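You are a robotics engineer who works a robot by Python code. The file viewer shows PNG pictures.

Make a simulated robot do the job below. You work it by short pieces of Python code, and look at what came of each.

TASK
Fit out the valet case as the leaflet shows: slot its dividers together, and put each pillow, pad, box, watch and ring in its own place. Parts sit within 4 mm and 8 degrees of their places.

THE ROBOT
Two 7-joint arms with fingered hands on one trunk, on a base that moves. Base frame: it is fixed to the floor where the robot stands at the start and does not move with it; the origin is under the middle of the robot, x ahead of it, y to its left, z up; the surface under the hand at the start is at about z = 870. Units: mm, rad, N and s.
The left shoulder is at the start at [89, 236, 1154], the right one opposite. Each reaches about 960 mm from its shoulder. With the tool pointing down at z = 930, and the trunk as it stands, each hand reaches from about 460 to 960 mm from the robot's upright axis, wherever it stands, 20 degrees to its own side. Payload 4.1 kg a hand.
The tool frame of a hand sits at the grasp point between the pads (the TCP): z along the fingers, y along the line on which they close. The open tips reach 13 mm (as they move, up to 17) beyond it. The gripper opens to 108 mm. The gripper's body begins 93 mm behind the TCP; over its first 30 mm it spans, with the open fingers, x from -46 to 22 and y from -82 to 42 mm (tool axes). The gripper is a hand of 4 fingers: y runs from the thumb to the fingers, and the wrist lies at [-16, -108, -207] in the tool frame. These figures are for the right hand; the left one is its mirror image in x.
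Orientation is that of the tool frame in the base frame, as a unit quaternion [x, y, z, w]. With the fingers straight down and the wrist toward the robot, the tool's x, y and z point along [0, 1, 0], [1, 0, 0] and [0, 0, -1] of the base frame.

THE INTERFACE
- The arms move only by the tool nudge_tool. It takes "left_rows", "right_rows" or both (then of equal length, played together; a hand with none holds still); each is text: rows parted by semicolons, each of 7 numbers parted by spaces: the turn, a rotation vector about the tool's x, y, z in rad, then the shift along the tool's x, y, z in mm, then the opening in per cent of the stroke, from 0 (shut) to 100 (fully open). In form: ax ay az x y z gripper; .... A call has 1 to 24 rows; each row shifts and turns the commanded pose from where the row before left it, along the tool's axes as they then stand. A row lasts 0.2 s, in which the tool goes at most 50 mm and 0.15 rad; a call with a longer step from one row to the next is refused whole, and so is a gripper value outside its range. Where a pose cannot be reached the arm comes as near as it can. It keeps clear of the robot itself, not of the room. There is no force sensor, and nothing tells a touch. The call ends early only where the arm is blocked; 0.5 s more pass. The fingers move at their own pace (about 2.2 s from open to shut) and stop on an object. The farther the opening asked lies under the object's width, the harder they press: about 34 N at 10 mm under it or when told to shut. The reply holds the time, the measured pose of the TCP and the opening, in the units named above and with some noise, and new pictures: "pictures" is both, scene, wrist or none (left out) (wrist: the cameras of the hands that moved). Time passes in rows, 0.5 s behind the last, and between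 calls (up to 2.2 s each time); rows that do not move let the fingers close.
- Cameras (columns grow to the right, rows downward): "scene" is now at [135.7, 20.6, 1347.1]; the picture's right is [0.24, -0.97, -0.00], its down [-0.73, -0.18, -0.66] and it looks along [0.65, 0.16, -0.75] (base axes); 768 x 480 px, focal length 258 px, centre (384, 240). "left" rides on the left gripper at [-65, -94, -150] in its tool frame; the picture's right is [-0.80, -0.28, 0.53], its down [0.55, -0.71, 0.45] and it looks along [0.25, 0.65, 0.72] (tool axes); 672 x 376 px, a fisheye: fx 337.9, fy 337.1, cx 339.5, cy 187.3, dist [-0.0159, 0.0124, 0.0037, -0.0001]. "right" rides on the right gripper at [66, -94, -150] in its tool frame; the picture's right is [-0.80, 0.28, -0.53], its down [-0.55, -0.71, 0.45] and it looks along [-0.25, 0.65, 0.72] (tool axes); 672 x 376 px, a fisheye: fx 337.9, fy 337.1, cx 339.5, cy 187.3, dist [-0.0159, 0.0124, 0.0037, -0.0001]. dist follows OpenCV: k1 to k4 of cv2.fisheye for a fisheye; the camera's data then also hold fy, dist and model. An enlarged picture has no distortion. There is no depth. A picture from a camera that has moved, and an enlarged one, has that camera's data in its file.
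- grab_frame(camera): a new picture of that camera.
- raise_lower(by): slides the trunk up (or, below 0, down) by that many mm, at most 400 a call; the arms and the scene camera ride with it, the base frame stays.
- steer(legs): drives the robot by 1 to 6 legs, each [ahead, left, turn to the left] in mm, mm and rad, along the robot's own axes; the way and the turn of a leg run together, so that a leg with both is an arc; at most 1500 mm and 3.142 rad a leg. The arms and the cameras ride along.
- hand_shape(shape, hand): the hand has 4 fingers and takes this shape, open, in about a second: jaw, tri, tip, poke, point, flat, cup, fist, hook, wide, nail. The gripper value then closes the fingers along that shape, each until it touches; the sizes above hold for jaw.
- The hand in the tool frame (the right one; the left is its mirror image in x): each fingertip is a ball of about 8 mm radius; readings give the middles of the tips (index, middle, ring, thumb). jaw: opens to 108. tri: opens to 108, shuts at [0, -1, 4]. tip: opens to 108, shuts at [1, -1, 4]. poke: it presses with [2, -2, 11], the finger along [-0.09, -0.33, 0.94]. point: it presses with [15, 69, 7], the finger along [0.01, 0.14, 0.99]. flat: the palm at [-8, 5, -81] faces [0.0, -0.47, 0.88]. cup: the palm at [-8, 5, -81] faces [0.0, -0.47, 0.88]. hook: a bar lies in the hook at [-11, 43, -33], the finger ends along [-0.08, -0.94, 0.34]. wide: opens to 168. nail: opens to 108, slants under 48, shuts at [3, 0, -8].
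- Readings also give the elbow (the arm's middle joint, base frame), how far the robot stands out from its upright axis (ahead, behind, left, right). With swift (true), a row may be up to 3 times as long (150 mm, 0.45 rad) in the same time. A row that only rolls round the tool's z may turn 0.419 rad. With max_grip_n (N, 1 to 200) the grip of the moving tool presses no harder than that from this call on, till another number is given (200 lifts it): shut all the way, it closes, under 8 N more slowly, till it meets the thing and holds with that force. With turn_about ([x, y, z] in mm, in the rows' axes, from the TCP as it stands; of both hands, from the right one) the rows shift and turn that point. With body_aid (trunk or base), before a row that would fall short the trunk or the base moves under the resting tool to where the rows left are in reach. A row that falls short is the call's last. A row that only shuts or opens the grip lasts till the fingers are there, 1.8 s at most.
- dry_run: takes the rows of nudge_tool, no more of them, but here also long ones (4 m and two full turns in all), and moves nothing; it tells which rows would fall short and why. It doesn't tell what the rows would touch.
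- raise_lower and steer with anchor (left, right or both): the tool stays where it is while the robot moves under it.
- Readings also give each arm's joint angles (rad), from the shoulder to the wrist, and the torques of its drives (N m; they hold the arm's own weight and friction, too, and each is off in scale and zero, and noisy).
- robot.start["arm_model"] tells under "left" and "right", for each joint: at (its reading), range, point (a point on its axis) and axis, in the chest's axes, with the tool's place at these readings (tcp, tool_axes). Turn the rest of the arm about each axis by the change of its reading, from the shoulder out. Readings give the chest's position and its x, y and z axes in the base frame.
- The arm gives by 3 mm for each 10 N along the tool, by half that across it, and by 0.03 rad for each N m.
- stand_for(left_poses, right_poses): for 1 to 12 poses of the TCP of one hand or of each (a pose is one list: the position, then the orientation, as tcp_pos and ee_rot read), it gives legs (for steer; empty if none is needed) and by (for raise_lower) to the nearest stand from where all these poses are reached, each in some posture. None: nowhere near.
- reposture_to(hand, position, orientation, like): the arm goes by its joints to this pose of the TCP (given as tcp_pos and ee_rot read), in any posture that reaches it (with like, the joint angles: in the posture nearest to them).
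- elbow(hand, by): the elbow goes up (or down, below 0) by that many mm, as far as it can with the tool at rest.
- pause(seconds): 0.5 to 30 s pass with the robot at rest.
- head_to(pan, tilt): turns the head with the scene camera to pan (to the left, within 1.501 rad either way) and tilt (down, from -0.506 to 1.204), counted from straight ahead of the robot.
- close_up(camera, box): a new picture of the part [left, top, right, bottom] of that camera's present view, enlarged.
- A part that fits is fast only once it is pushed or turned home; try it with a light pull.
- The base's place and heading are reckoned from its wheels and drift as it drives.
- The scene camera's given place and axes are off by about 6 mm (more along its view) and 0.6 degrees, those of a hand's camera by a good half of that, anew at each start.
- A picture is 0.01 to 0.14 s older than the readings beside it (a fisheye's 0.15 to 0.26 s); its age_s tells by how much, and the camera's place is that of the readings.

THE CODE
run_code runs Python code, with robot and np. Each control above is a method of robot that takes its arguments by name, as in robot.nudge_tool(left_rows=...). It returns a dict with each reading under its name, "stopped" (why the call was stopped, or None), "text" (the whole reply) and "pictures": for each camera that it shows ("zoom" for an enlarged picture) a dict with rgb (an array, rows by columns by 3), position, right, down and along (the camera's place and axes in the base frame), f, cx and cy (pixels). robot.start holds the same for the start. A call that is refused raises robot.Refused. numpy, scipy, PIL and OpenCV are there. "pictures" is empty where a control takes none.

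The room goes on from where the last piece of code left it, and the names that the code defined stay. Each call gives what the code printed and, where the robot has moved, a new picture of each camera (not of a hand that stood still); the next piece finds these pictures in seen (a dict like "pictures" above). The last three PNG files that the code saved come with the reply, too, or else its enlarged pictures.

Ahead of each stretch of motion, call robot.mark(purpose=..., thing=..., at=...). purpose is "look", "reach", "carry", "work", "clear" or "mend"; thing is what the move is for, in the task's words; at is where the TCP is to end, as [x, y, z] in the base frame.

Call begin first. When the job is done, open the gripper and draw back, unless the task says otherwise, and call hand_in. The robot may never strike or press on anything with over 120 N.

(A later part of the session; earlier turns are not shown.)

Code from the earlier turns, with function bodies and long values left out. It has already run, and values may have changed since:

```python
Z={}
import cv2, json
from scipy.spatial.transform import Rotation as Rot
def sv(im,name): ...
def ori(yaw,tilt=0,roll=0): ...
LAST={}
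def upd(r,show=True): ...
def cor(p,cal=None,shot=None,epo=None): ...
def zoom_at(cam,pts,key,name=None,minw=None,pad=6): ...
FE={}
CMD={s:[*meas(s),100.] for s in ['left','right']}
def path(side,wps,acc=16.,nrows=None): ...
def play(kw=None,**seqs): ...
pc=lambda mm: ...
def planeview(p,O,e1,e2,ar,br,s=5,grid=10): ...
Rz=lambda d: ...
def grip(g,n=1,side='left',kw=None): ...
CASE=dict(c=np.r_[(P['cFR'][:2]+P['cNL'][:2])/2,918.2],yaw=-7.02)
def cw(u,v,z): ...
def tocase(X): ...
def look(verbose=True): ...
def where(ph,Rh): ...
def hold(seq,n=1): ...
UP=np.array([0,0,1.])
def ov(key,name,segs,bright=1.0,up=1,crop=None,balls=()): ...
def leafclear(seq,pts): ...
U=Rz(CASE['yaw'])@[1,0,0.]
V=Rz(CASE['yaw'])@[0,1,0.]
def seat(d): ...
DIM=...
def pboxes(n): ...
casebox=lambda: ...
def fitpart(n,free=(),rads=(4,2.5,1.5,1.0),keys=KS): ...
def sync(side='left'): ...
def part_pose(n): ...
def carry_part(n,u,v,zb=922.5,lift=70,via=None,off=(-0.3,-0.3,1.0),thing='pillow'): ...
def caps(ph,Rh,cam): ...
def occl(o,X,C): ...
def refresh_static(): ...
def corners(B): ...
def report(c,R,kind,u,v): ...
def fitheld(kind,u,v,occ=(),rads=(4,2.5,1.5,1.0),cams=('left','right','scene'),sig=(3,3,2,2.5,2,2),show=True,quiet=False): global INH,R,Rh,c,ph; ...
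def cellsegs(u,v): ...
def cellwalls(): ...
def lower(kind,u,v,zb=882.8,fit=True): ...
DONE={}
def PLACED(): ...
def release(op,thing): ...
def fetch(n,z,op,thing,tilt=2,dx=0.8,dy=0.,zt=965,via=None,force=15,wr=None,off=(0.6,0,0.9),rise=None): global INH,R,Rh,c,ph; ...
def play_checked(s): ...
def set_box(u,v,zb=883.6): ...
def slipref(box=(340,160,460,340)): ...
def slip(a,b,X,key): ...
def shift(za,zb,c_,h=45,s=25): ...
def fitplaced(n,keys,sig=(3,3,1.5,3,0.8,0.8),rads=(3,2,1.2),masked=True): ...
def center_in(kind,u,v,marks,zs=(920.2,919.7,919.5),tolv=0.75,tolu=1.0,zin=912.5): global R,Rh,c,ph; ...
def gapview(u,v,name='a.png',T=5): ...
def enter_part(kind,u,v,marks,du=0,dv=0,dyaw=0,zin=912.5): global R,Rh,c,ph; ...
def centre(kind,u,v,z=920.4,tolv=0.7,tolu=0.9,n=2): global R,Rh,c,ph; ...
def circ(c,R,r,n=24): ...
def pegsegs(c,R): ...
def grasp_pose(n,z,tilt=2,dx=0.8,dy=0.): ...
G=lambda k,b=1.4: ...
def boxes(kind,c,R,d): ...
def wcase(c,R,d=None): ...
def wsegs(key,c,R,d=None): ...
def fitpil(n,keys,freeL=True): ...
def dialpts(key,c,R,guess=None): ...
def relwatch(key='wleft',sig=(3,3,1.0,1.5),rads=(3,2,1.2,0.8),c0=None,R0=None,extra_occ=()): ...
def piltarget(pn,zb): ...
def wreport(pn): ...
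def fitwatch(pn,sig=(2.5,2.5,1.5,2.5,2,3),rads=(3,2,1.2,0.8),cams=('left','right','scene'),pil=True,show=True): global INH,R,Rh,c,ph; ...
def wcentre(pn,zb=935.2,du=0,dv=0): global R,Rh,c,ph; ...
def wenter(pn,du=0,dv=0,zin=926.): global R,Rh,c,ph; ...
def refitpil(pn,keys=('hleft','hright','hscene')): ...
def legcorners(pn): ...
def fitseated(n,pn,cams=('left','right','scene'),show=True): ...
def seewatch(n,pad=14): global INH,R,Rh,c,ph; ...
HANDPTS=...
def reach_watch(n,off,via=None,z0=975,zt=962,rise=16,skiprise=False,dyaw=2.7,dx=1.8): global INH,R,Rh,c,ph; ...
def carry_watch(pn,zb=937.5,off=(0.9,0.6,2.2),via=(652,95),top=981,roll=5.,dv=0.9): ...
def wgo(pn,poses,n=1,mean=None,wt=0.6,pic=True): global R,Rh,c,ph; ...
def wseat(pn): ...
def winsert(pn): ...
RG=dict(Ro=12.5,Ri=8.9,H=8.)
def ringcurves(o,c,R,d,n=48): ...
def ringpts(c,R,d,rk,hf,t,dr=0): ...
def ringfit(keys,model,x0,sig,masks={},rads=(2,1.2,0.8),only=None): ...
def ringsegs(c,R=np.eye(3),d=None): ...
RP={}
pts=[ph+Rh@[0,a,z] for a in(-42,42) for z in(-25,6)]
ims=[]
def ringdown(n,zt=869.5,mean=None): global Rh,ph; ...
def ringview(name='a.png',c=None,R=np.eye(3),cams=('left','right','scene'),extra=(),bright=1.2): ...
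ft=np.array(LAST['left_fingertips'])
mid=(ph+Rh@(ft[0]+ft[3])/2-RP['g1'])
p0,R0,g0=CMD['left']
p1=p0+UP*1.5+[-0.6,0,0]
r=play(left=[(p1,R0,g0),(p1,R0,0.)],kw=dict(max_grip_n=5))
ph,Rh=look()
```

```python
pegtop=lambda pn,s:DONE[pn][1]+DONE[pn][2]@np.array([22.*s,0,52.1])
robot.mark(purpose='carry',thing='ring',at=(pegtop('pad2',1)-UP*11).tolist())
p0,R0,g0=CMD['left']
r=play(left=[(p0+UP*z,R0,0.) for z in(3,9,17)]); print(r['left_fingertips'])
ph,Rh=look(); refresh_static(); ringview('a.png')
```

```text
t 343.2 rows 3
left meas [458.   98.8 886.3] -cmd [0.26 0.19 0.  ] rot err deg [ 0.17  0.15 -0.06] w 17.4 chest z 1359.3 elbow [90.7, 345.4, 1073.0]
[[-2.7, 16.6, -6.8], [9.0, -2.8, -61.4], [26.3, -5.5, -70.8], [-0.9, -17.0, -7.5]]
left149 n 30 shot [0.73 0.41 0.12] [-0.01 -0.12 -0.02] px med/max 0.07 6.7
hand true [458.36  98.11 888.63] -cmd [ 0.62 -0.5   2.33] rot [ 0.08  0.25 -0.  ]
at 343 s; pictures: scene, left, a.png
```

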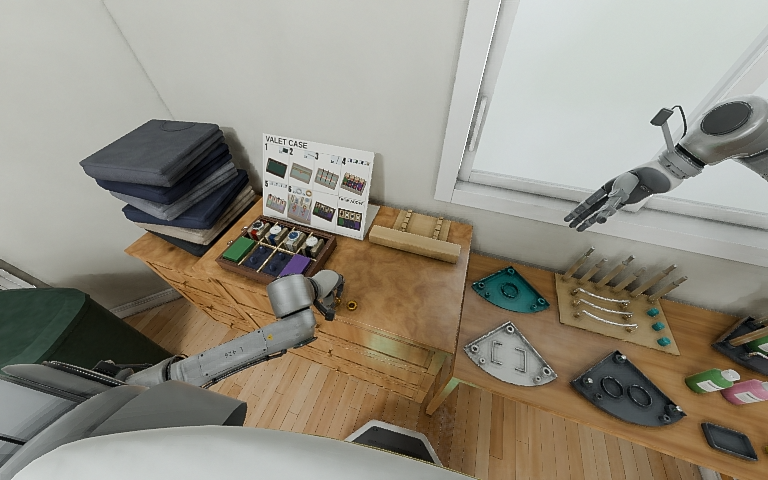

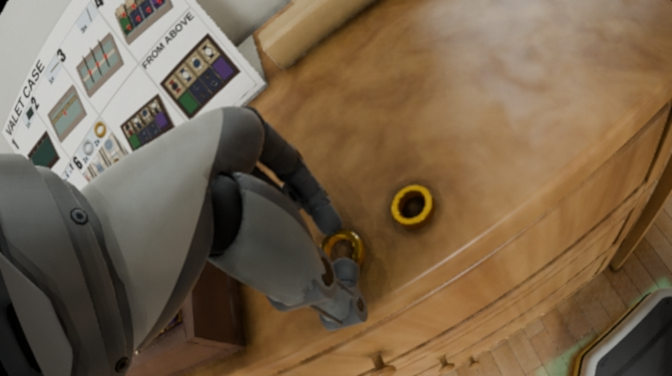

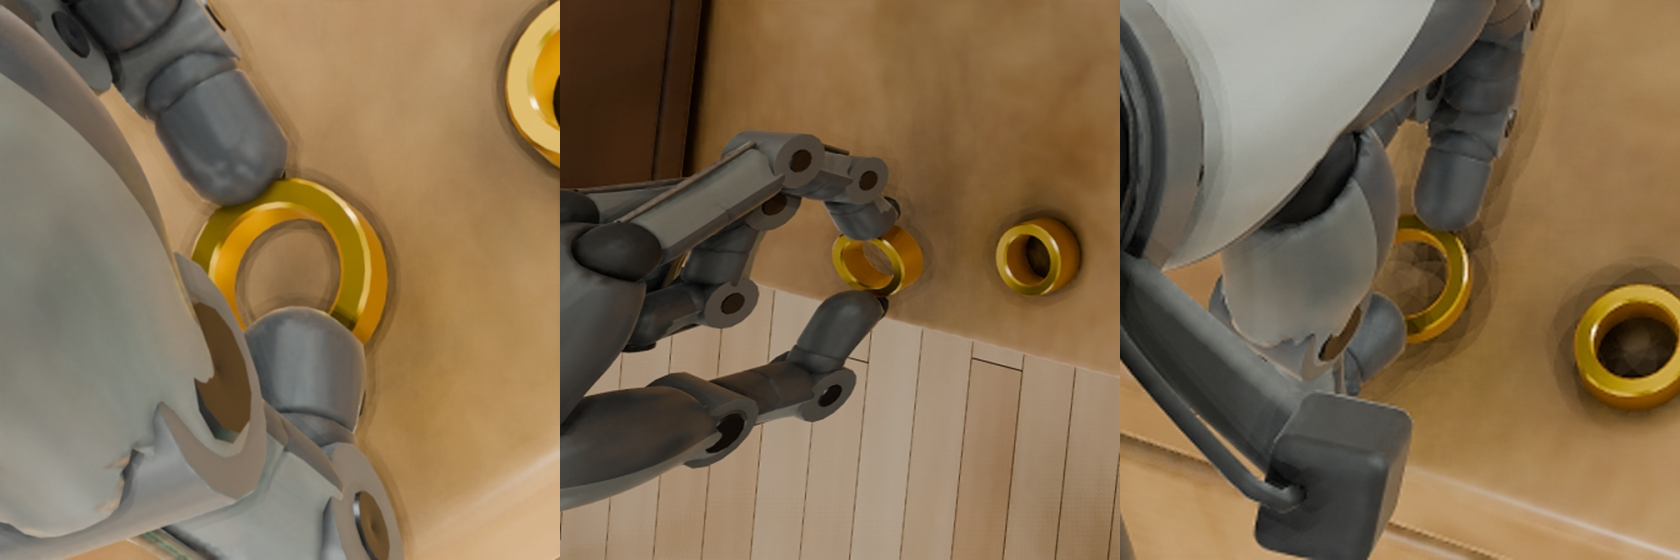

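```python
def ncaps(cam):
    ft=np.array(LAST['left_fingertips']); w=lambda p:ph+Rh@np.array(p,float); t=ft[3]; f=ft[0]
    ip=t+[0,-22,-10]; mc=np.array([t[0]+5,-40,-48]); d=f+[0,18,-7]; pp=f+[0,28,-30]
    C=[(w(t+[0,0,2]),w(ip),9.3),(w(ip),w(mc),11),(w(mc),w((8,-32,-100)),19),(w(f+[0,0,2]),w(d),9.),(w(d),w(pp),10),(w(pp),w((f[0],33,-82)),12),(w(ft[1]),w((10,12,-38)),10),(w((10,12,-38)),w((10,40,-45)),10),(w((12,5,-108)),w((16,-108,-207)),42)]
    if cam!='left': C+=caps(ph,Rh,cam)[-4:]
    return C
def fitring(c0,R0,keys=('nleft','nright','nscene'),sig=(2,2,2,10,10),rads=(3,2,1.2,0.8),more=None):
    masks={k:(lambda X,o=cor(Z[k])['position'],C=ncaps(Z[k]['cam'])+list(more or []):occl(o,X,C)) for k in keys}
    mdl=lambda x:(c0+x[:3],Rot.from_rotvec(np.radians([x[3],x[4],0])).as_matrix()@R0,RG)
    x,sd,inl,N=ringfit(list(keys),mdl,np.zeros(5),sig,masks,rads=rads); c_,R_,_=mdl(x); return c_,R_,sd,inl,N
def showring(c,R,name='a.png',extra=(),bright=1.2):
    ims=[]
    for k in('nleft','nright','nscene'):
        im=ov(k,None,ringsegs(c,R)+list(extra),bright)
        if k=='nscene': im=im[:,144:624]
        ims.append(cv2.resize(im,(560,560),interpolation=cv2.INTER_AREA if im.shape[0]>560 else cv2.INTER_CUBIC))
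    sv(np.hstack(ims),name)
best=None
for tilt in(8,16,24):
    for dz in(4,7):
        R0=Rot.from_rotvec(Rh[:,0]*np.radians(-tilt)).as_matrix(); c0=ph+Rh@[0,0,dz]
        c_,R_,sd,inl,N=fitring(c0,R0); print(tilt,dz,Rh.T@(c_-ph),Rh.T@R_[:,2],'inl %.2f'%inl,N)
        if best is None or inl*N>best[0]: best=(inl*N,c_,R_)
c,R=best[1:]; showring(c,R)
```

```text
8 4 [0.4  1.32 5.57] [-0.12 -0.21 -0.97] inl 0.94 144
8 7 [0.41 1.32 5.59] [-0.12 -0.21 -0.97] inl 0.94 144
16 4 [0.24 1.17 5.31] [-0.1  -0.24 -0.97] inl 0.93 145
16 7 [0.42 1.31 5.61] [-0.12 -0.22 -0.97] inl 0.96 143
24 4 [-0.48  0.71  4.41] [-0.03 -0.31 -0.95] inl 0.77 139
24 7 [0.08 2.49 6.16] [-0.01 -0.4  -0.91] inl 0.70 136
at 343 s; pictures: a.png
```

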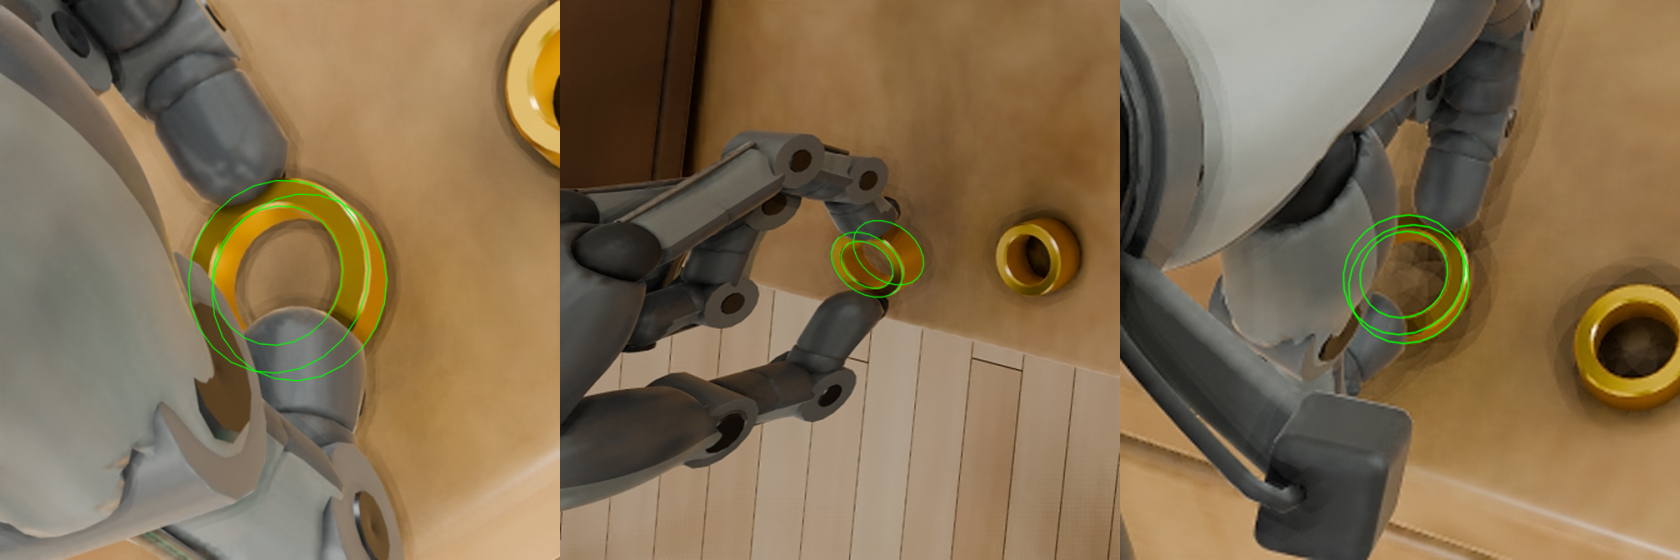

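```python
INH=(Rh.T@(c-ph),Rh.T@R)
r=upd(robot.pause(seconds=1.5)); print(r['left_fingertips'])
ph,Rh=look(); refresh_static(); c,R=where(ph,Rh); ringview('a.png'); c,R,sd,inl,N=fitring(c,R); print(Rh.T@(c-ph),Rh.T@R[:,2],sd,inl,N); showring(c,R)
```

```text
t 344.7 stopped None L [457.9, 98.8, 886.2] [0.749, 0.662, 0.0, -0.002] w 17.6
[[-1.5, 17.5, -8.6], [9.0, -2.8, -61.4], [26.3, -5.5, -70.8], [-0.9, -17.0, -7.5]]
left150 n 30 shot [0.58 0.22 0.35] [ 0.02 -0.09 -0.01] px med/max 0.05 6.9
hand true [458.52  98.27 888.53] -cmd [ 0.78 -0.35  2.23] rot [0.1  0.26 0.04]
[0.14 1.16 5.14] [-0.12 -0.22 -0.97] [0.11 0.15 0.14 0.6  0.86] 0.9440559440559441 148
at 345 s; pictures: scene, a.png
```

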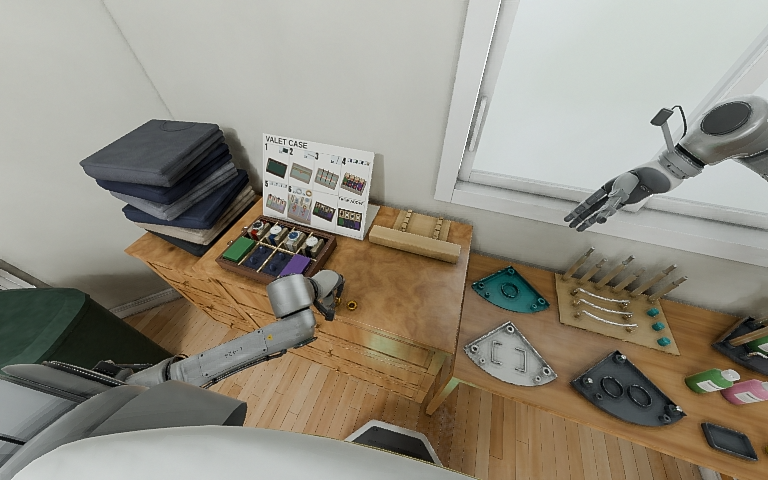

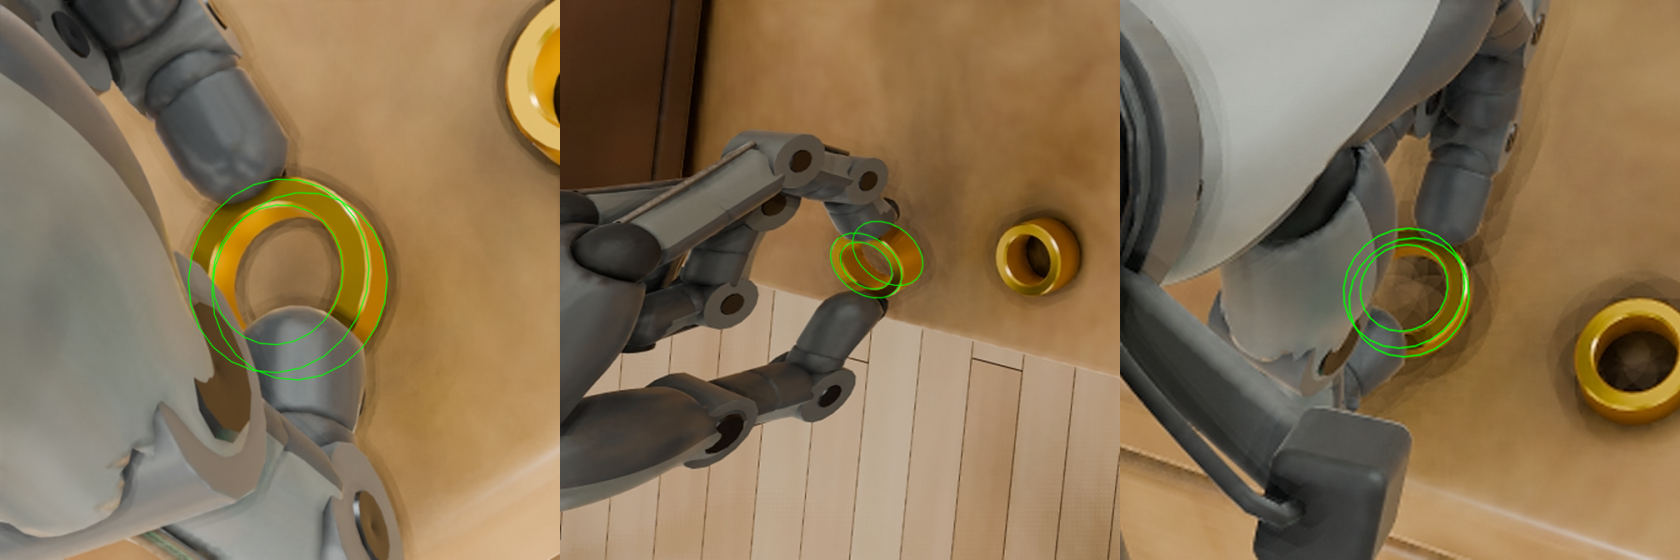

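```python
INH=(Rh.T@(c-ph),Rh.T@R)
PG={(pn,s):pegtop(pn,s) for pn in('pad1','pad2') for s in(-1,1)}
pts=[p_+[0,0,z] for p_ in PG.values() for z in(0,-24)]
zoom_at('right',pts,'pgr',minw=(56,56),pad=6); zoom_at('scene',pts,'pgs',minw=(48,36),pad=5)
def pegpics(keys,name='a.png',h=12):
    rows=[]
    for k in keys:
        rows.append(np.hstack([np.clip(255*(planeview(Z[k],p_,-V,-U,(-h,h),(-h,h),s=14,grid=0)/255.)**0.55*1.25,0,255).astype(np.uint8) for p_ in PG.values()]))
        im=rows[-1]
        for i in range(4): cv2.circle(im,(int((i*2*h+h)*14),h*14),int(4.1*14),(0,255,0),1,cv2.LINE_AA)
    sv(np.vstack(rows),name)
pegpics(['pgr','pgs']); sv(np.hstack([G('pgr',1.6),cv2.resize(G('pgs',1.6),None,fx=1.4,fy=1.4)]),'b.png'); print({k:tocase(v).round(2) for k,v in PG.items()})
```

```text
{('pad1', -1): array([-70.7,  35.7, 935.1]), ('pad1', 1): array([-26.7,  35.7, 935.1]), ('pad2', -1): array([-70.7, -35.5, 935.1]), ('pad2', 1): array([-26.7, -35.5, 935.1])}
at 345 s; pictures: a.png, b.png
```

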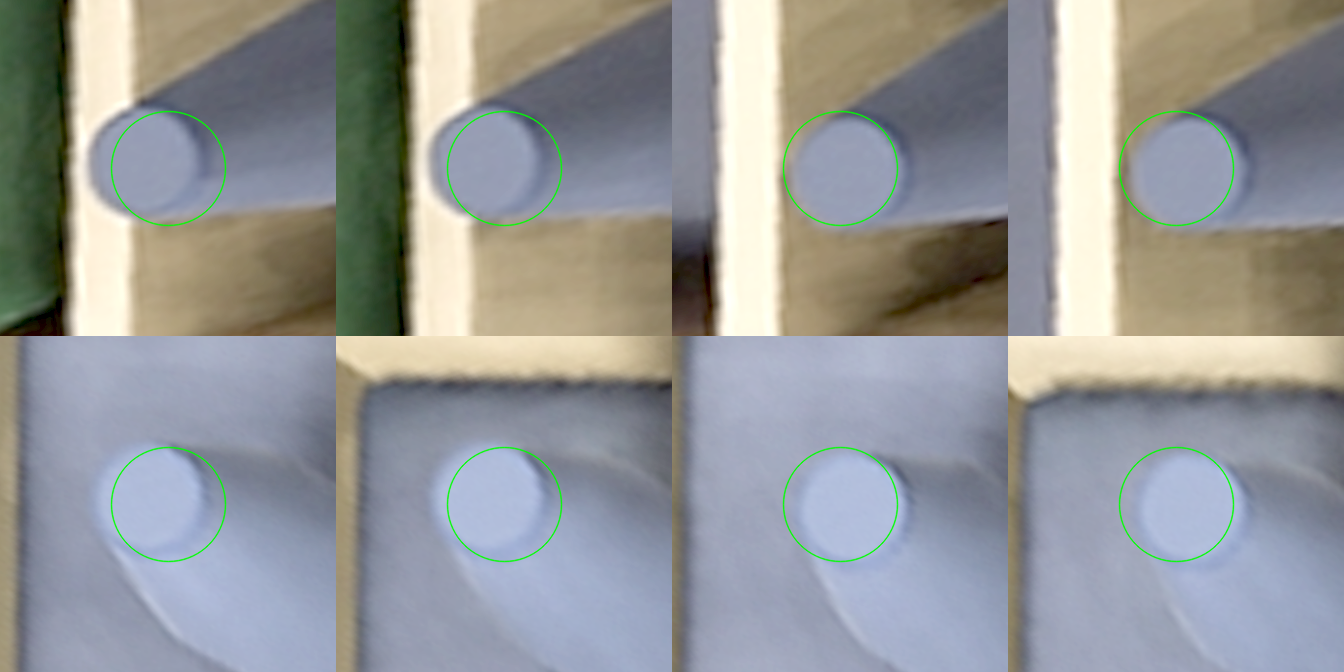

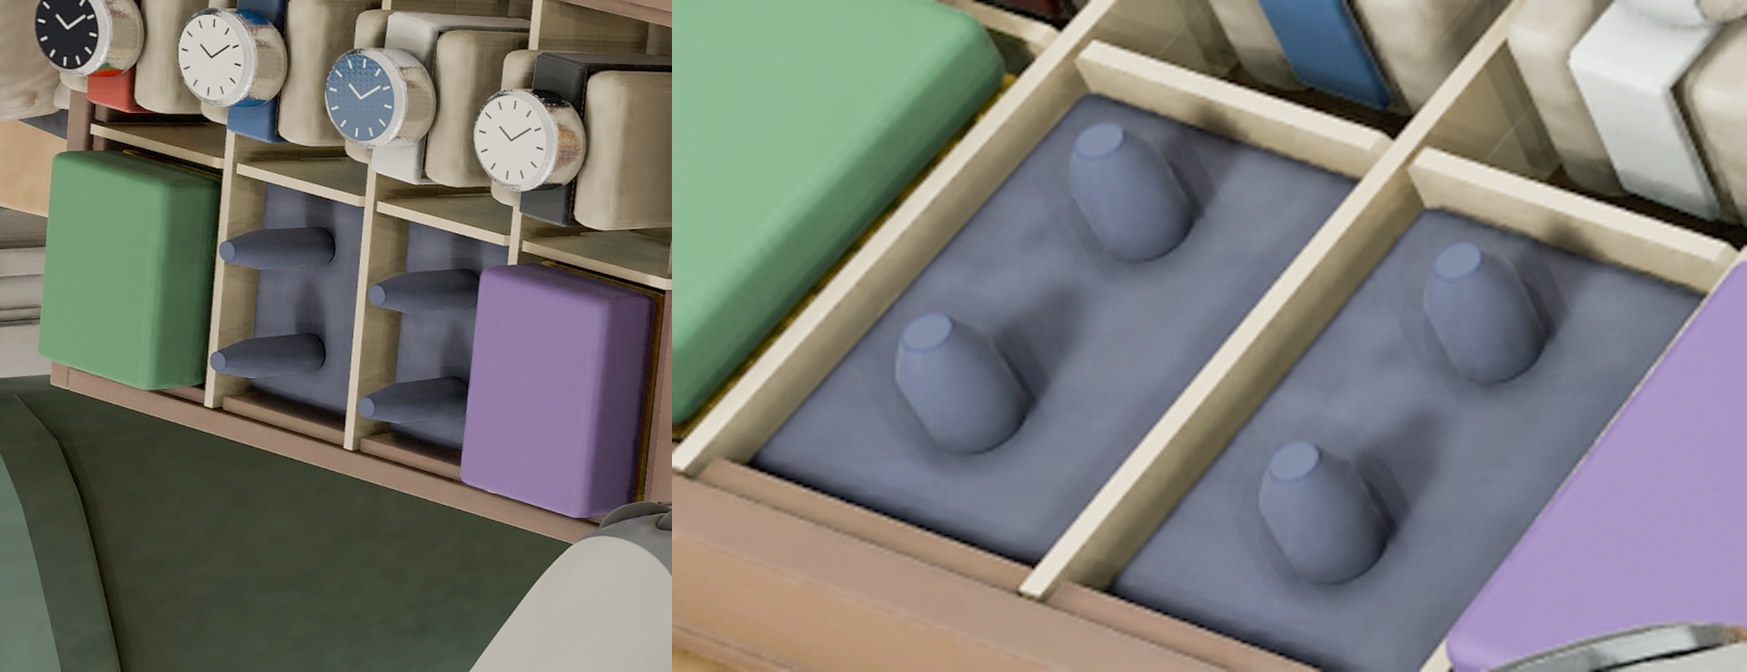

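```python
PG={('pad1',-1):cw(-70.2,37.0,935.1),('pad1',1):cw(-26.15,36.85,935.1),('pad2',-1):cw(-71.0,-36.1,935.1),('pad2',1):cw(-27.1,-36.35,935.1)}
def level(Rt,f=1.0):
    a=Rt@INH[1][:,2]; w=np.cross(a,UP); th=np.arcsin(np.linalg.norm(w)); return Rot.from_rotvec(w/max(np.linalg.norm(w),1e-9)*th*f).as_matrix()@Rt
def carry_ring(pg,yaw,f=0.85,zb=939.5,top=952,off=(1.0,0.4,2.2),via=None,first=0):
    p1,R1,_=CMD['left']; Rt=level(ori(yaw),f); pt=np.r_[PG[pg][:2],zb]-Rt@INH[0]-np.array(off); zt=top+INH[0][2]-off[2]
    robot.mark(purpose='carry',thing='ring',at=(pt-UP*(zb-922)).tolist())
    w=[dict(p=p1+UP*first,v=8,r=0)] if first else []
    w+=[dict(p=np.r_[p1[:2]+(via if via is not None else 0),zt],v=22,r=25),dict(p=np.r_[pt[:2],zt+2],R=Rt,v=30,r=10),dict(p=pt,v=7)]
    s=path('left',w,acc=9); print(len(s),'leaflet',round(leafclear(s,HANDPTS))); return hold(s)
def rreport(pg):
    o=tocase(c)-tocase(PG[pg]); a=Rz(CASE['yaw']).T@R[:,2]; print('ring underside vs peg top (u,v,z)',o,'axis lean deg (u,v)',np.degrees(a[:2]),'in hand',INH[0]); return o
def seering(pg,sig=(2,2,2,8,8),rads=(3,2,1.2,0.8)):
    global ph,Rh,c,R,INH
    ph,Rh=look(); refresh_static(); c,R=where(ph,Rh); ringview('a.png')
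    c,R,sd,inl,N=fitring(c,R,sig=sig,rads=rads,more=[(PG[pg]-UP*4,PG[pg]-UP*9,5.),(PG[pg]-UP*9,PG[pg]-UP*24,8.)]); INH=(Rh.T@(c-ph),Rh.T@R); print('sd',sd,'inl %.2f'%inl,N,'axis in hand',INH[1][:,2])
    showring(c,R,extra=circ(PG[pg],np.eye(3),4.1),bright=1.4); return rreport(pg)
pg=('pad2',1); play_checked(carry_ring(pg,-48,via=np.array([18,8.])))
o=seering(pg)
```

```text
15 leaflet 143
t 348.4 rows 16
left meas [547.6 308.5 944.1] -cmd [0.04 0.47 1.55] rot err deg [ 0.34  0.27 -0.26] w 17.6 chest z 1360.6 elbow [198.5, 442.9, 1255.6]
[[-1.5, 17.5, -8.6], [9.0, -2.8, -61.4], [26.3, -5.5, -70.8], [-1.2, -16.7, -9.1]]
left151 n 12 shot [-0.82 -0.65  0.56] [-0.01  0.01  0.09] px med/max 0.15 9.4
hand true [548.45 308.72 944.71] -cmd [0.89 0.69 2.16] rot [0.41 0.34 0.01]
sd [0.1  0.14 0.12 0.43 0.6 ] inl 0.95 160 axis in hand [-0.11 -0.23 -0.97]
ring underside vs peg top (u,v,z) [ 0.35 -0.01  3.94] axis lean deg (u,v) [-1.99  0.89] in hand [0.29 1.84 5.41]
at 348 s; pictures: scene, left, a.png
```

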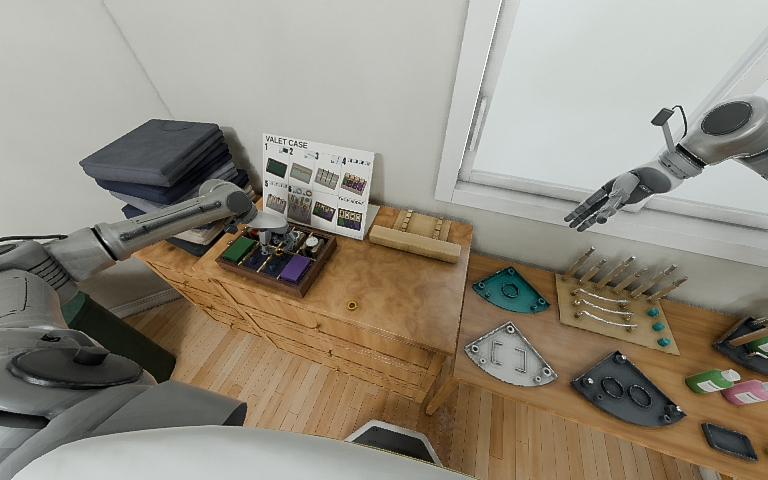

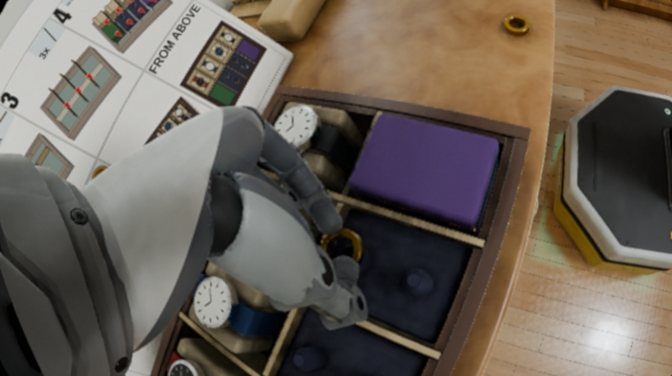

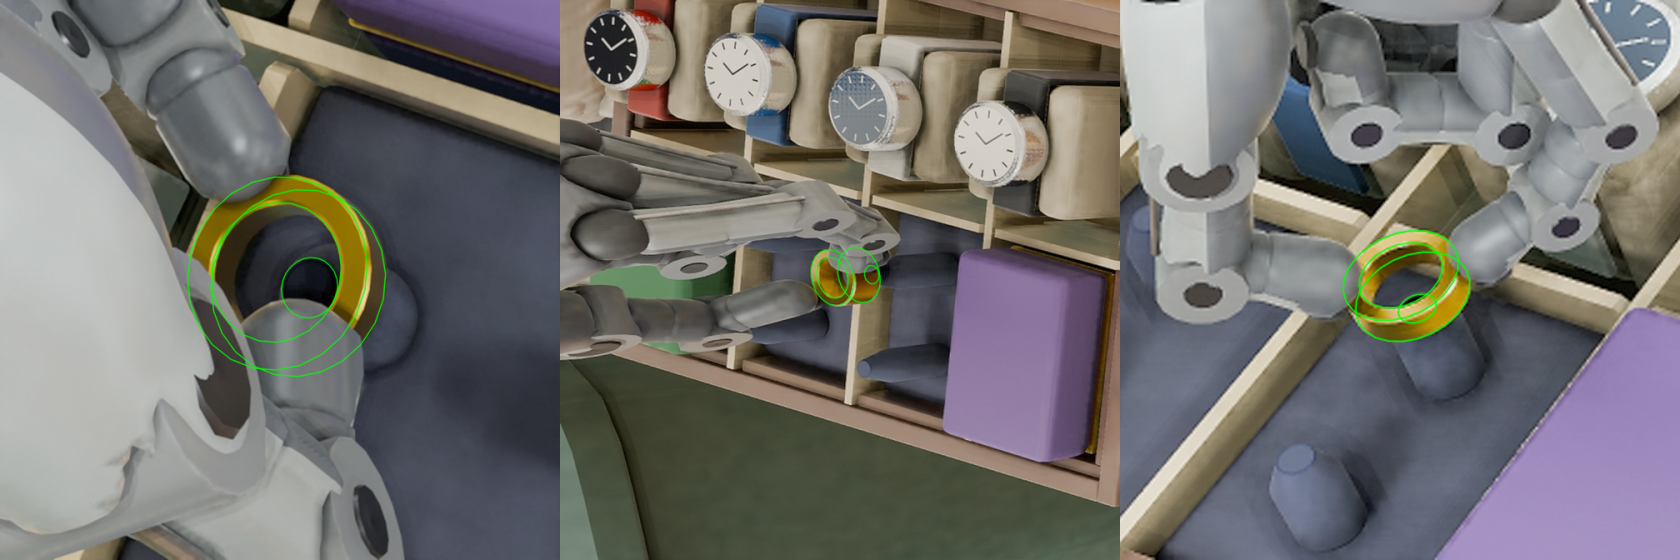

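```python
def sdf_box(X,c,R,h):
    q=np.abs((X-c)@R)-h; return np.linalg.norm(np.maximum(q,0),axis=1)+np.minimum(q.max(1),0)
def fingerclear(dz,pg,spread=0.):
    out={}; C=ncaps('left')[:8]
    obs={'walls':cellwalls()}
    for n,(k,c_,R_) in DONE.items(): obs[n]=boxes(k,c_,R_,DIM[k])+(wcase(c_,R_) if k=='watch' else [])
    for key,p_ in PG.items():
        if key!=pg: obs[key]=[(p_-UP*12,Rz(a),np.array([7.4,3.1,12]),0) for a in(0,45,90,135)]
    for n,B in obs.items():
        best=1e9
        for i,(a,b,r) in enumerate(C):
            X=a+np.linspace(0,1,12)[:,None]*(b-a)-UP*dz+Rh[:,1]*spread*(-1 if i<3 else 1)
            d=min(sdf_box(X,c_,R_,h).min() for c_,R_,h,_ in B)-r
            if d<best: best=d; w=i
        if best<12: out[n]=(round(float(best),1),w)
    return out
for zb in(926,923,921,919): print(zb,fingerclear(c[2]-zb,pg),fingerclear(c[2]-zb,pg,7))
```

```text
926 {'walls': (9.8, 3), 'pil1': (7.9, 4), 'purple': (9.6, 4)} {'walls': (6.8, 3), 'pil1': (3.2, 4), 'purple': (8.3, 4), 'pil4': (7.2, 4)}
923 {'walls': (6.9, 3), 'pil1': (6.4, 4), 'purple': (8.7, 4), 'pil4': (11.9, 4), 'pad2': (11.5, 3)} {'walls': (4.0, 3), 'pil1': (2.0, 4), 'purple': (7.6, 4), 'pil4': (5.5, 4), 'pad2': (10.1, 3)}
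921 {'walls': (5.1, 3), 'pil1': (5.4, 4), 'purple': (8.4, 4), 'pil4': (10.8, 4), 'pad2': (9.5, 3)} {'walls': (2.1, 3), 'pil1': (1.3, 4), 'purple': (7.5, 4), 'pil4': (4.5, 4), 'pad2': (8.1, 3)}
919 {'walls': (3.2, 3), 'pil1': (4.4, 4), 'purple': (8.2, 4), 'pil4': (9.7, 4), 'pad2': (7.5, 3)} {'walls': (0.2, 3), 'pil1': (0.5, 4), 'purple': (7.4, 4), 'pil4': (3.4, 4), 'pad2': (6.1, 3)}
at 348 s; pictures: none, as the robot has not moved
```

```python
def thread(pg,zb=922.,op=30,mean=np.array([0.9,0.5,2.2])):
    global ph,Rh,c,R
    p0,R0,g0=CMD['left']; off=ph-p0; d=PG[pg]-c; d=d+0.5*(off-mean); d[2]=0; dz=c[2]-zb+0.5*(mean[2]-off[2])
    play(left=hold(path('left',[dict(p=p0+d-UP*3,v=3,r=1),dict(p=p0+d-UP*dz,v=5)],acc=4)))
    ph,Rh=look(); c,R=where(ph,Rh); o=rreport(pg); refresh_static(); ringview('a.png',c,R,bright=1.4)
    return o
o=thread(pg)
```

```text
t 350.1 rows 6
left meas [547.6 309.3 928. ] -cmd [0.39 1.12 2.51] rot err deg [ 0.34  0.27 -0.26] w 18.7 chest z 1360.6 elbow [202.1, 433.0, 1246.6]
left152 n 12 shot [ 0.28 -0.68  0.79] [ 0.05 -0.02 -0.11] px med/max 0.11 6.1
hand true [548.64 309.12 928.07] -cmd [1.43 0.94 2.59] rot [ 0.45  0.42 -0.02]
ring underside vs peg top (u,v,z) [  0.48   0.41 -12.69] axis lean deg (u,v) [-1.9   0.85] in hand [0.29 1.84 5.41]
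at 350 s; pictures: scene, left, a.png
```

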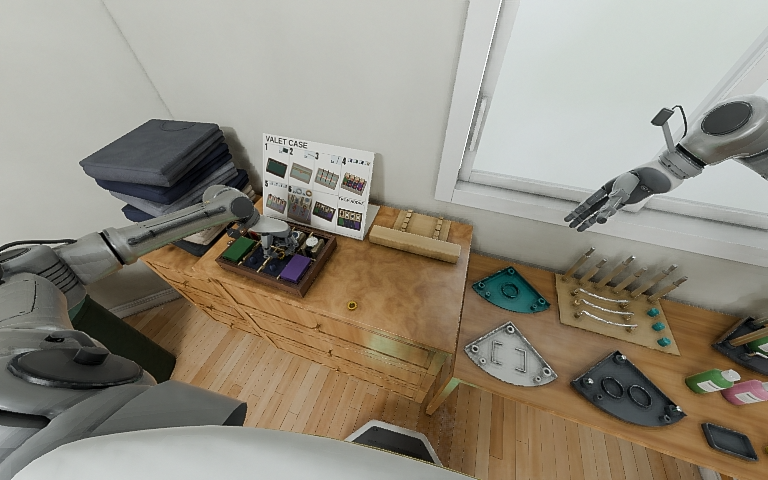

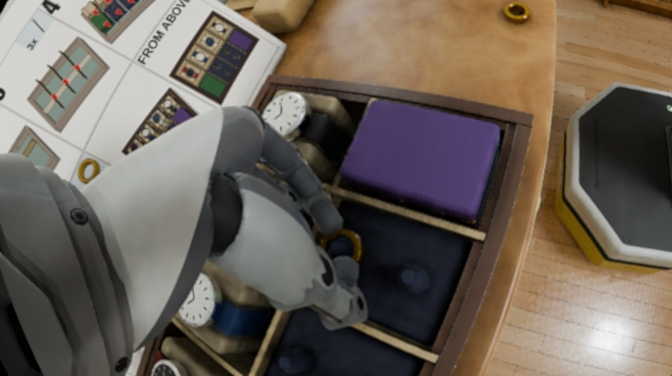

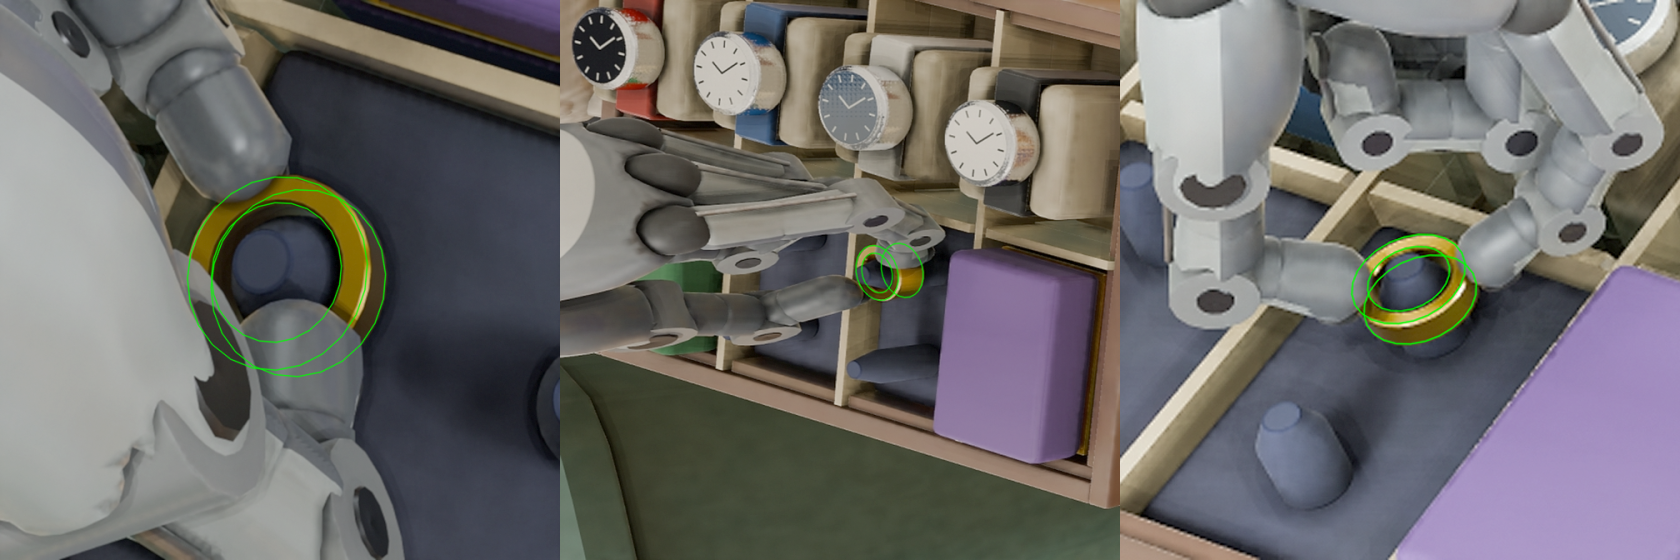

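```python
r=release(29,'ring'); print(r['left_fingertips'])
def seatcheck(pg,name='a.png'):
    global ph,Rh
    ph,Rh=look(False); refresh_static(); c0=PG[pg]-UP*23.8; ims=[]
    for cam in('left','right','scene'): zoom_at(cam,[c0+[a,b,z] for a in(-20,20) for b in(-20,20) for z in(0,25)],'n'+cam,minw={'scene':(40,40),'right':(56,56),'left':(90,90)}[cam],pad=2)
    c_,R_,sd,inl,N=fitring(c0,np.eye(3),sig=(1,1,2,4,4),rads=(2,1.2,0.8),more=[(PG[pg]-UP*4,PG[pg]-UP*9,5.),(PG[pg]-UP*9,PG[pg]-UP*20,8.)])
    print('ring underside vs pad top at peg',tocase(c_)-tocase(c0),'lean',np.degrees(R_[:2,2]),'sd',sd,'inl %.2f'%inl,N); showring(c_,R_,name,bright=1.4)
seatcheck(pg)
```

```text
t 351.5 rows 1
left meas [547.7 309.4 928.1] -cmd [0.49 1.22 2.61] rot err deg [ 0.34  0.27 -0.26] w 29.5 chest z 1360.6 elbow [200.8, 435.1, 1243.8]
[[-0.8, 21.8, -8.2], [9.3, -4.5, -51.6], [27.0, -7.1, -60.5], [0.2, -23.3, -9.1]]
ring underside vs pad top at peg [ 0.16 -0.1  -0.11] lean [-1.44 -0.86] sd [0.13 0.16 0.15 1.   0.86] inl 0.95 140
at 352 s; pictures: scene, left, a.png
```

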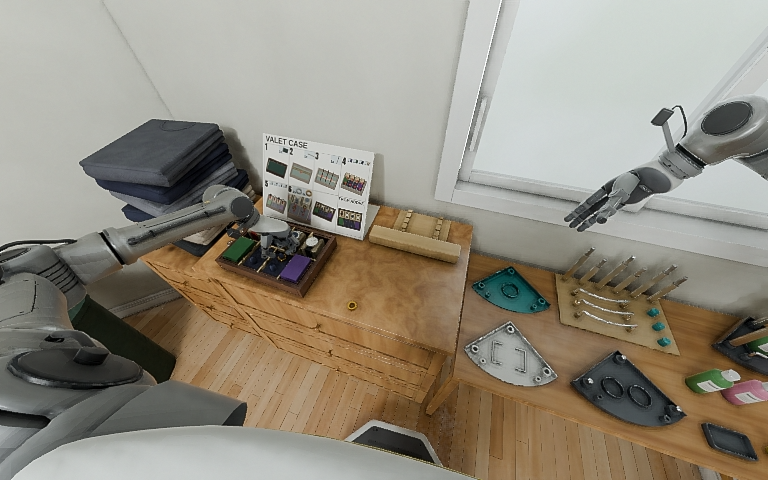

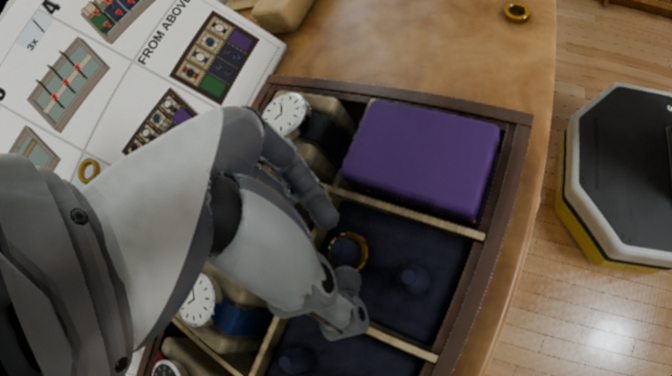

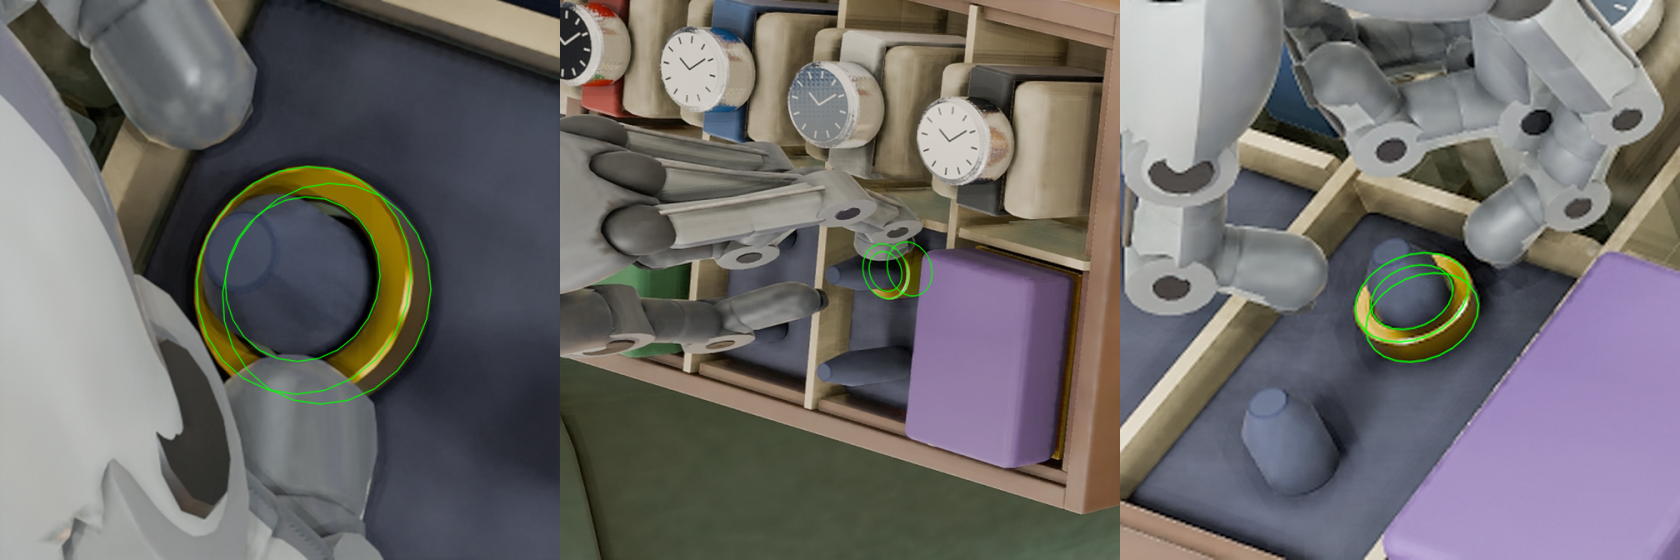

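```python
RMID=np.array([-1.3,-0.6,0])
def reach_ring(n,yaw,off=(1.1,0.3,2.0),zh=884,top=960,via=None):
    global ph,Rh
    Rg=ori(yaw); g=np.r_[(RP[n]-Rg@RMID)[:2],zh]-np.array(off); p0,R0,g0=CMD['left']
    robot.mark(purpose='reach',thing='ring',at=np.r_[g[:2],872].tolist())
    w=[dict(p=p0+UP*12,v=9,r=0),dict(p=np.r_[p0[:2],top],v=24,r=12)]
    if via is not None: w.append(dict(p=np.r_[via,top],r=40))
    w+=[dict(p=np.r_[g[:2],top-4],R=Rg,g=pc(35),r=25),dict(p=g+UP*14,v=24,r=0),dict(p=g,v=10)]
    s=path('left',w); print(len(s),'leaflet',round(leafclear(s,HANDPTS))); play_checked(hold(s))
    return seeflat(n)
def seeflat(n):
    global ph,Rh
    ph,Rh=look(); refresh_static(); c0=RP[n]
    for cam in('left','right','scene'): zoom_at(cam,[c0+[a,b,z] for a in(-24,24) for b in(-24,24) for z in(0,25)],'n'+cam,minw={'scene':(40,40),'right':(56,56),'left':(90,90)}[cam],pad=2)
    c_,R_,sd,inl,N=fitring(np.r_[c0[:2],869.0],np.eye(3),keys=('nleft',),sig=(3,3,0.2,0.1,0.1),rads=(3,2,1.2,0.8)); print('ring by the hand camera',c_,c_-c0,sd,'inl %.2f'%inl,N,'in tool',Rh.T@(c_-ph)); showring(c_,R_); return c_
pg=('pad1',-1); FE['g2']['gone']=True
cr_=reach_ring('g2',-25)
```

```text
14 leaflet 138
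t 354.7 rows 15
left meas [460.6  50.  882.2] -cmd [-1.26 -0.6   0.2 ] rot err deg [ 0.36  0.5  -0.16] w 34.7 chest z 1361.5 elbow [125.8, 346.5, 1077.4]
[[-1.4, 24.5, -7.2], [8.8, -3.4, -51.0], [27.0, -7.1, -60.5], [0.2, -25.1, -9.3]]
left154 n 5 shot [-1.   -1.51 -0.49] [-0.07  0.15 -0.05] px med/max 0.17 0.2
hand true [463.1   50.47 884.22] -cmd [ 1.24 -0.13  2.22] rot [0.4  0.39 0.01]
ring by the hand camera [461.75  50.45 868.99] [-0.11  0.48  0.03] [0.17 0.11 0.2  0.1  0.1 ] inl 1.00 73 in tool [-0.64 -1.07 15.24]
at 355 s; pictures: scene, left, a.png
```

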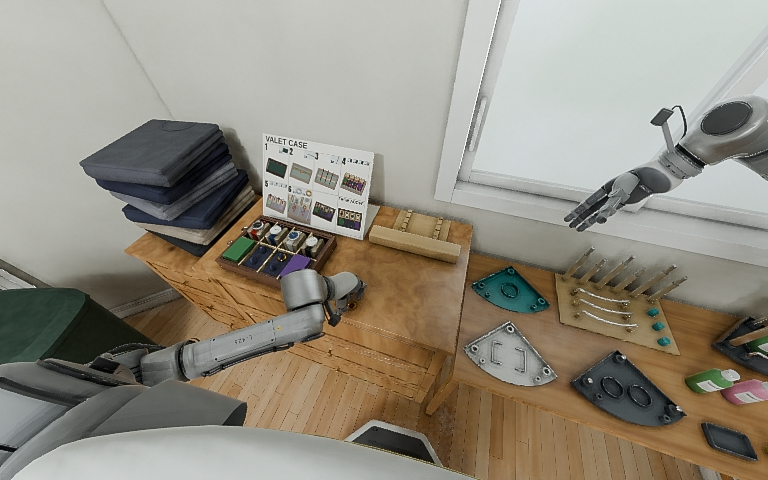

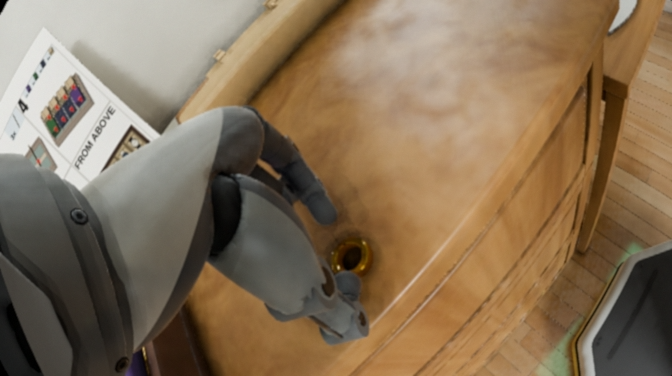

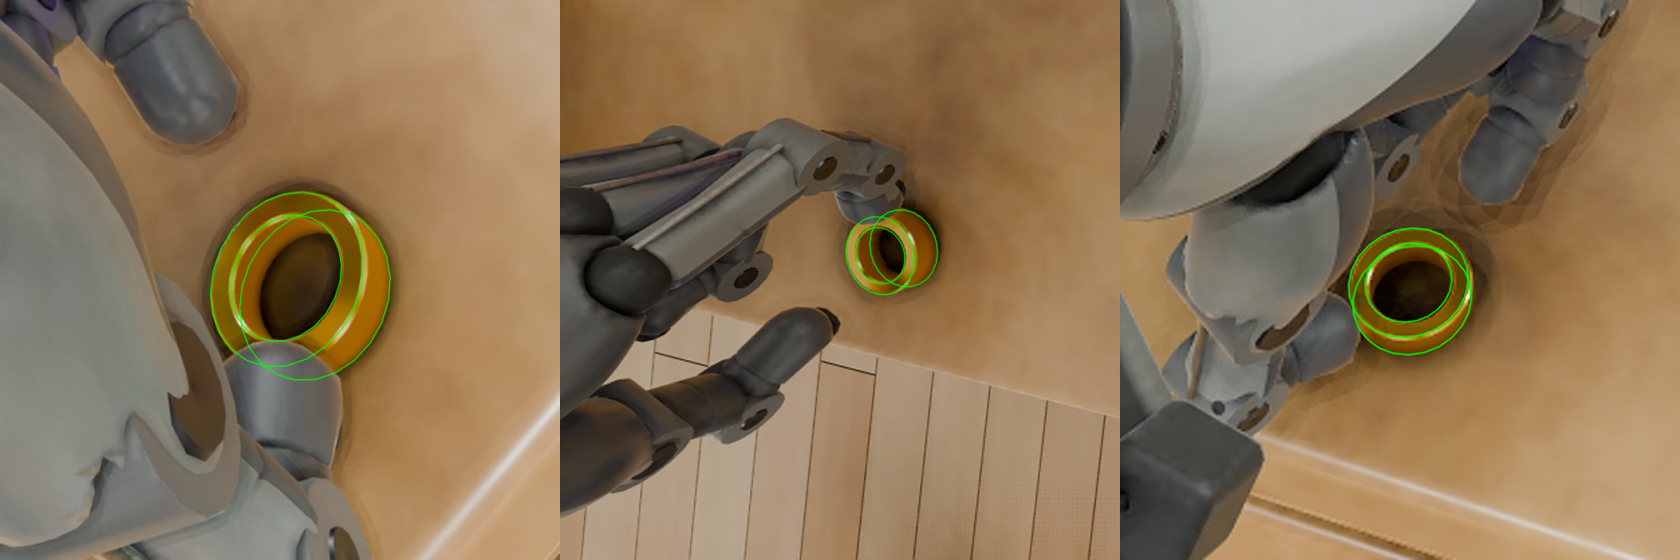

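```python
def pinch_ring(cr,pg,zt=870.9,mean=np.array([1.1,0.2,2.1])):
    global ph,Rh,c,R,INH
    p0,R0,g0=CMD['left']; off=0.5*(ph-p0)+0.5*mean; goal=np.r_[(cr-Rh@RMID)[:2],zt]-off
    s=path('left',[dict(p=goal+UP*5,v=6,r=0),dict(p=goal,v=3)],acc=6)
    r=play(left=s+[(goal,R0,g0),(goal,R0,0.)],kw=dict(max_grip_n=5)); print(r['left_fingertips']); assert 15<r['left_grip_width']<27
    robot.mark(purpose='carry',thing='ring',at=(PG[pg]-UP*7).tolist())
    r=play(left=[(goal+UP*z,R0,0.) for z in(3,9,17)]); print(r['left_fingertips']); assert r['left_grip_width']>13
    ph,Rh=look(); refresh_static(); ringview('a.png'); best=None
    for tilt in(2,10,18):
        for dz in(3.5,6):
            R0_=Rot.from_rotvec(Rh[:,0]*np.radians(-tilt)).as_matrix(); c_,R_,sd,inl,N=fitring(ph+Rh@[-0.8,0.8,dz],R0_)
            if best is None or inl*N>best[0]: best=(inl*N,c_,R_,inl,N)
    c,R=best[1:3]; INH=(Rh.T@(c-ph),Rh.T@R); print('in hand',INH[0],'axis',INH[1][:,2],'inl %.2f'%best[3],best[4]); showring(c,R)
pinch_ring(cr_,pg)
```

```text
t 357.1 rows 6
left meas [462.4  51.3 871.5] -cmd [ 0.72 -0.04  2.76] rot err deg [0.29 0.18 0.09] w 23.3 chest z 1361.5 elbow [119.5, 343.4, 1075.8]
[[-2.2, 19.9, -7.6], [9.8, -4.1, -54.7], [27.6, -6.4, -63.8], [-1.6, -18.6, -8.8]]
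t 358.3 rows 3
left meas [461.4  52.  886.9] -cmd [-0.28  0.66  1.16] rot err deg [0.32 0.34 0.09] w 19.4 chest z 1361.5 elbow [126.2, 348.8, 1079.9]
[[-1.4, 18.6, -7.4], [8.7, -4.3, -58.1], [27.0, -6.1, -66.5], [-1.3, -17.6, -9.4]]
left156 n 6 shot [ 0.38 -0.39  0.25] [-0.06 -0.1   0.04] px med/max 0.06 0.3
hand true [462.52  51.79 887.49] -cmd [0.84 0.45 1.74] rot [ 0.31  0.5  -0.02]
in hand [-3.36  2.33  5.77] axis [ 0.01 -0.21 -0.98] inl 0.87 190
at 358 s; pictures: scene, left, a.png
```

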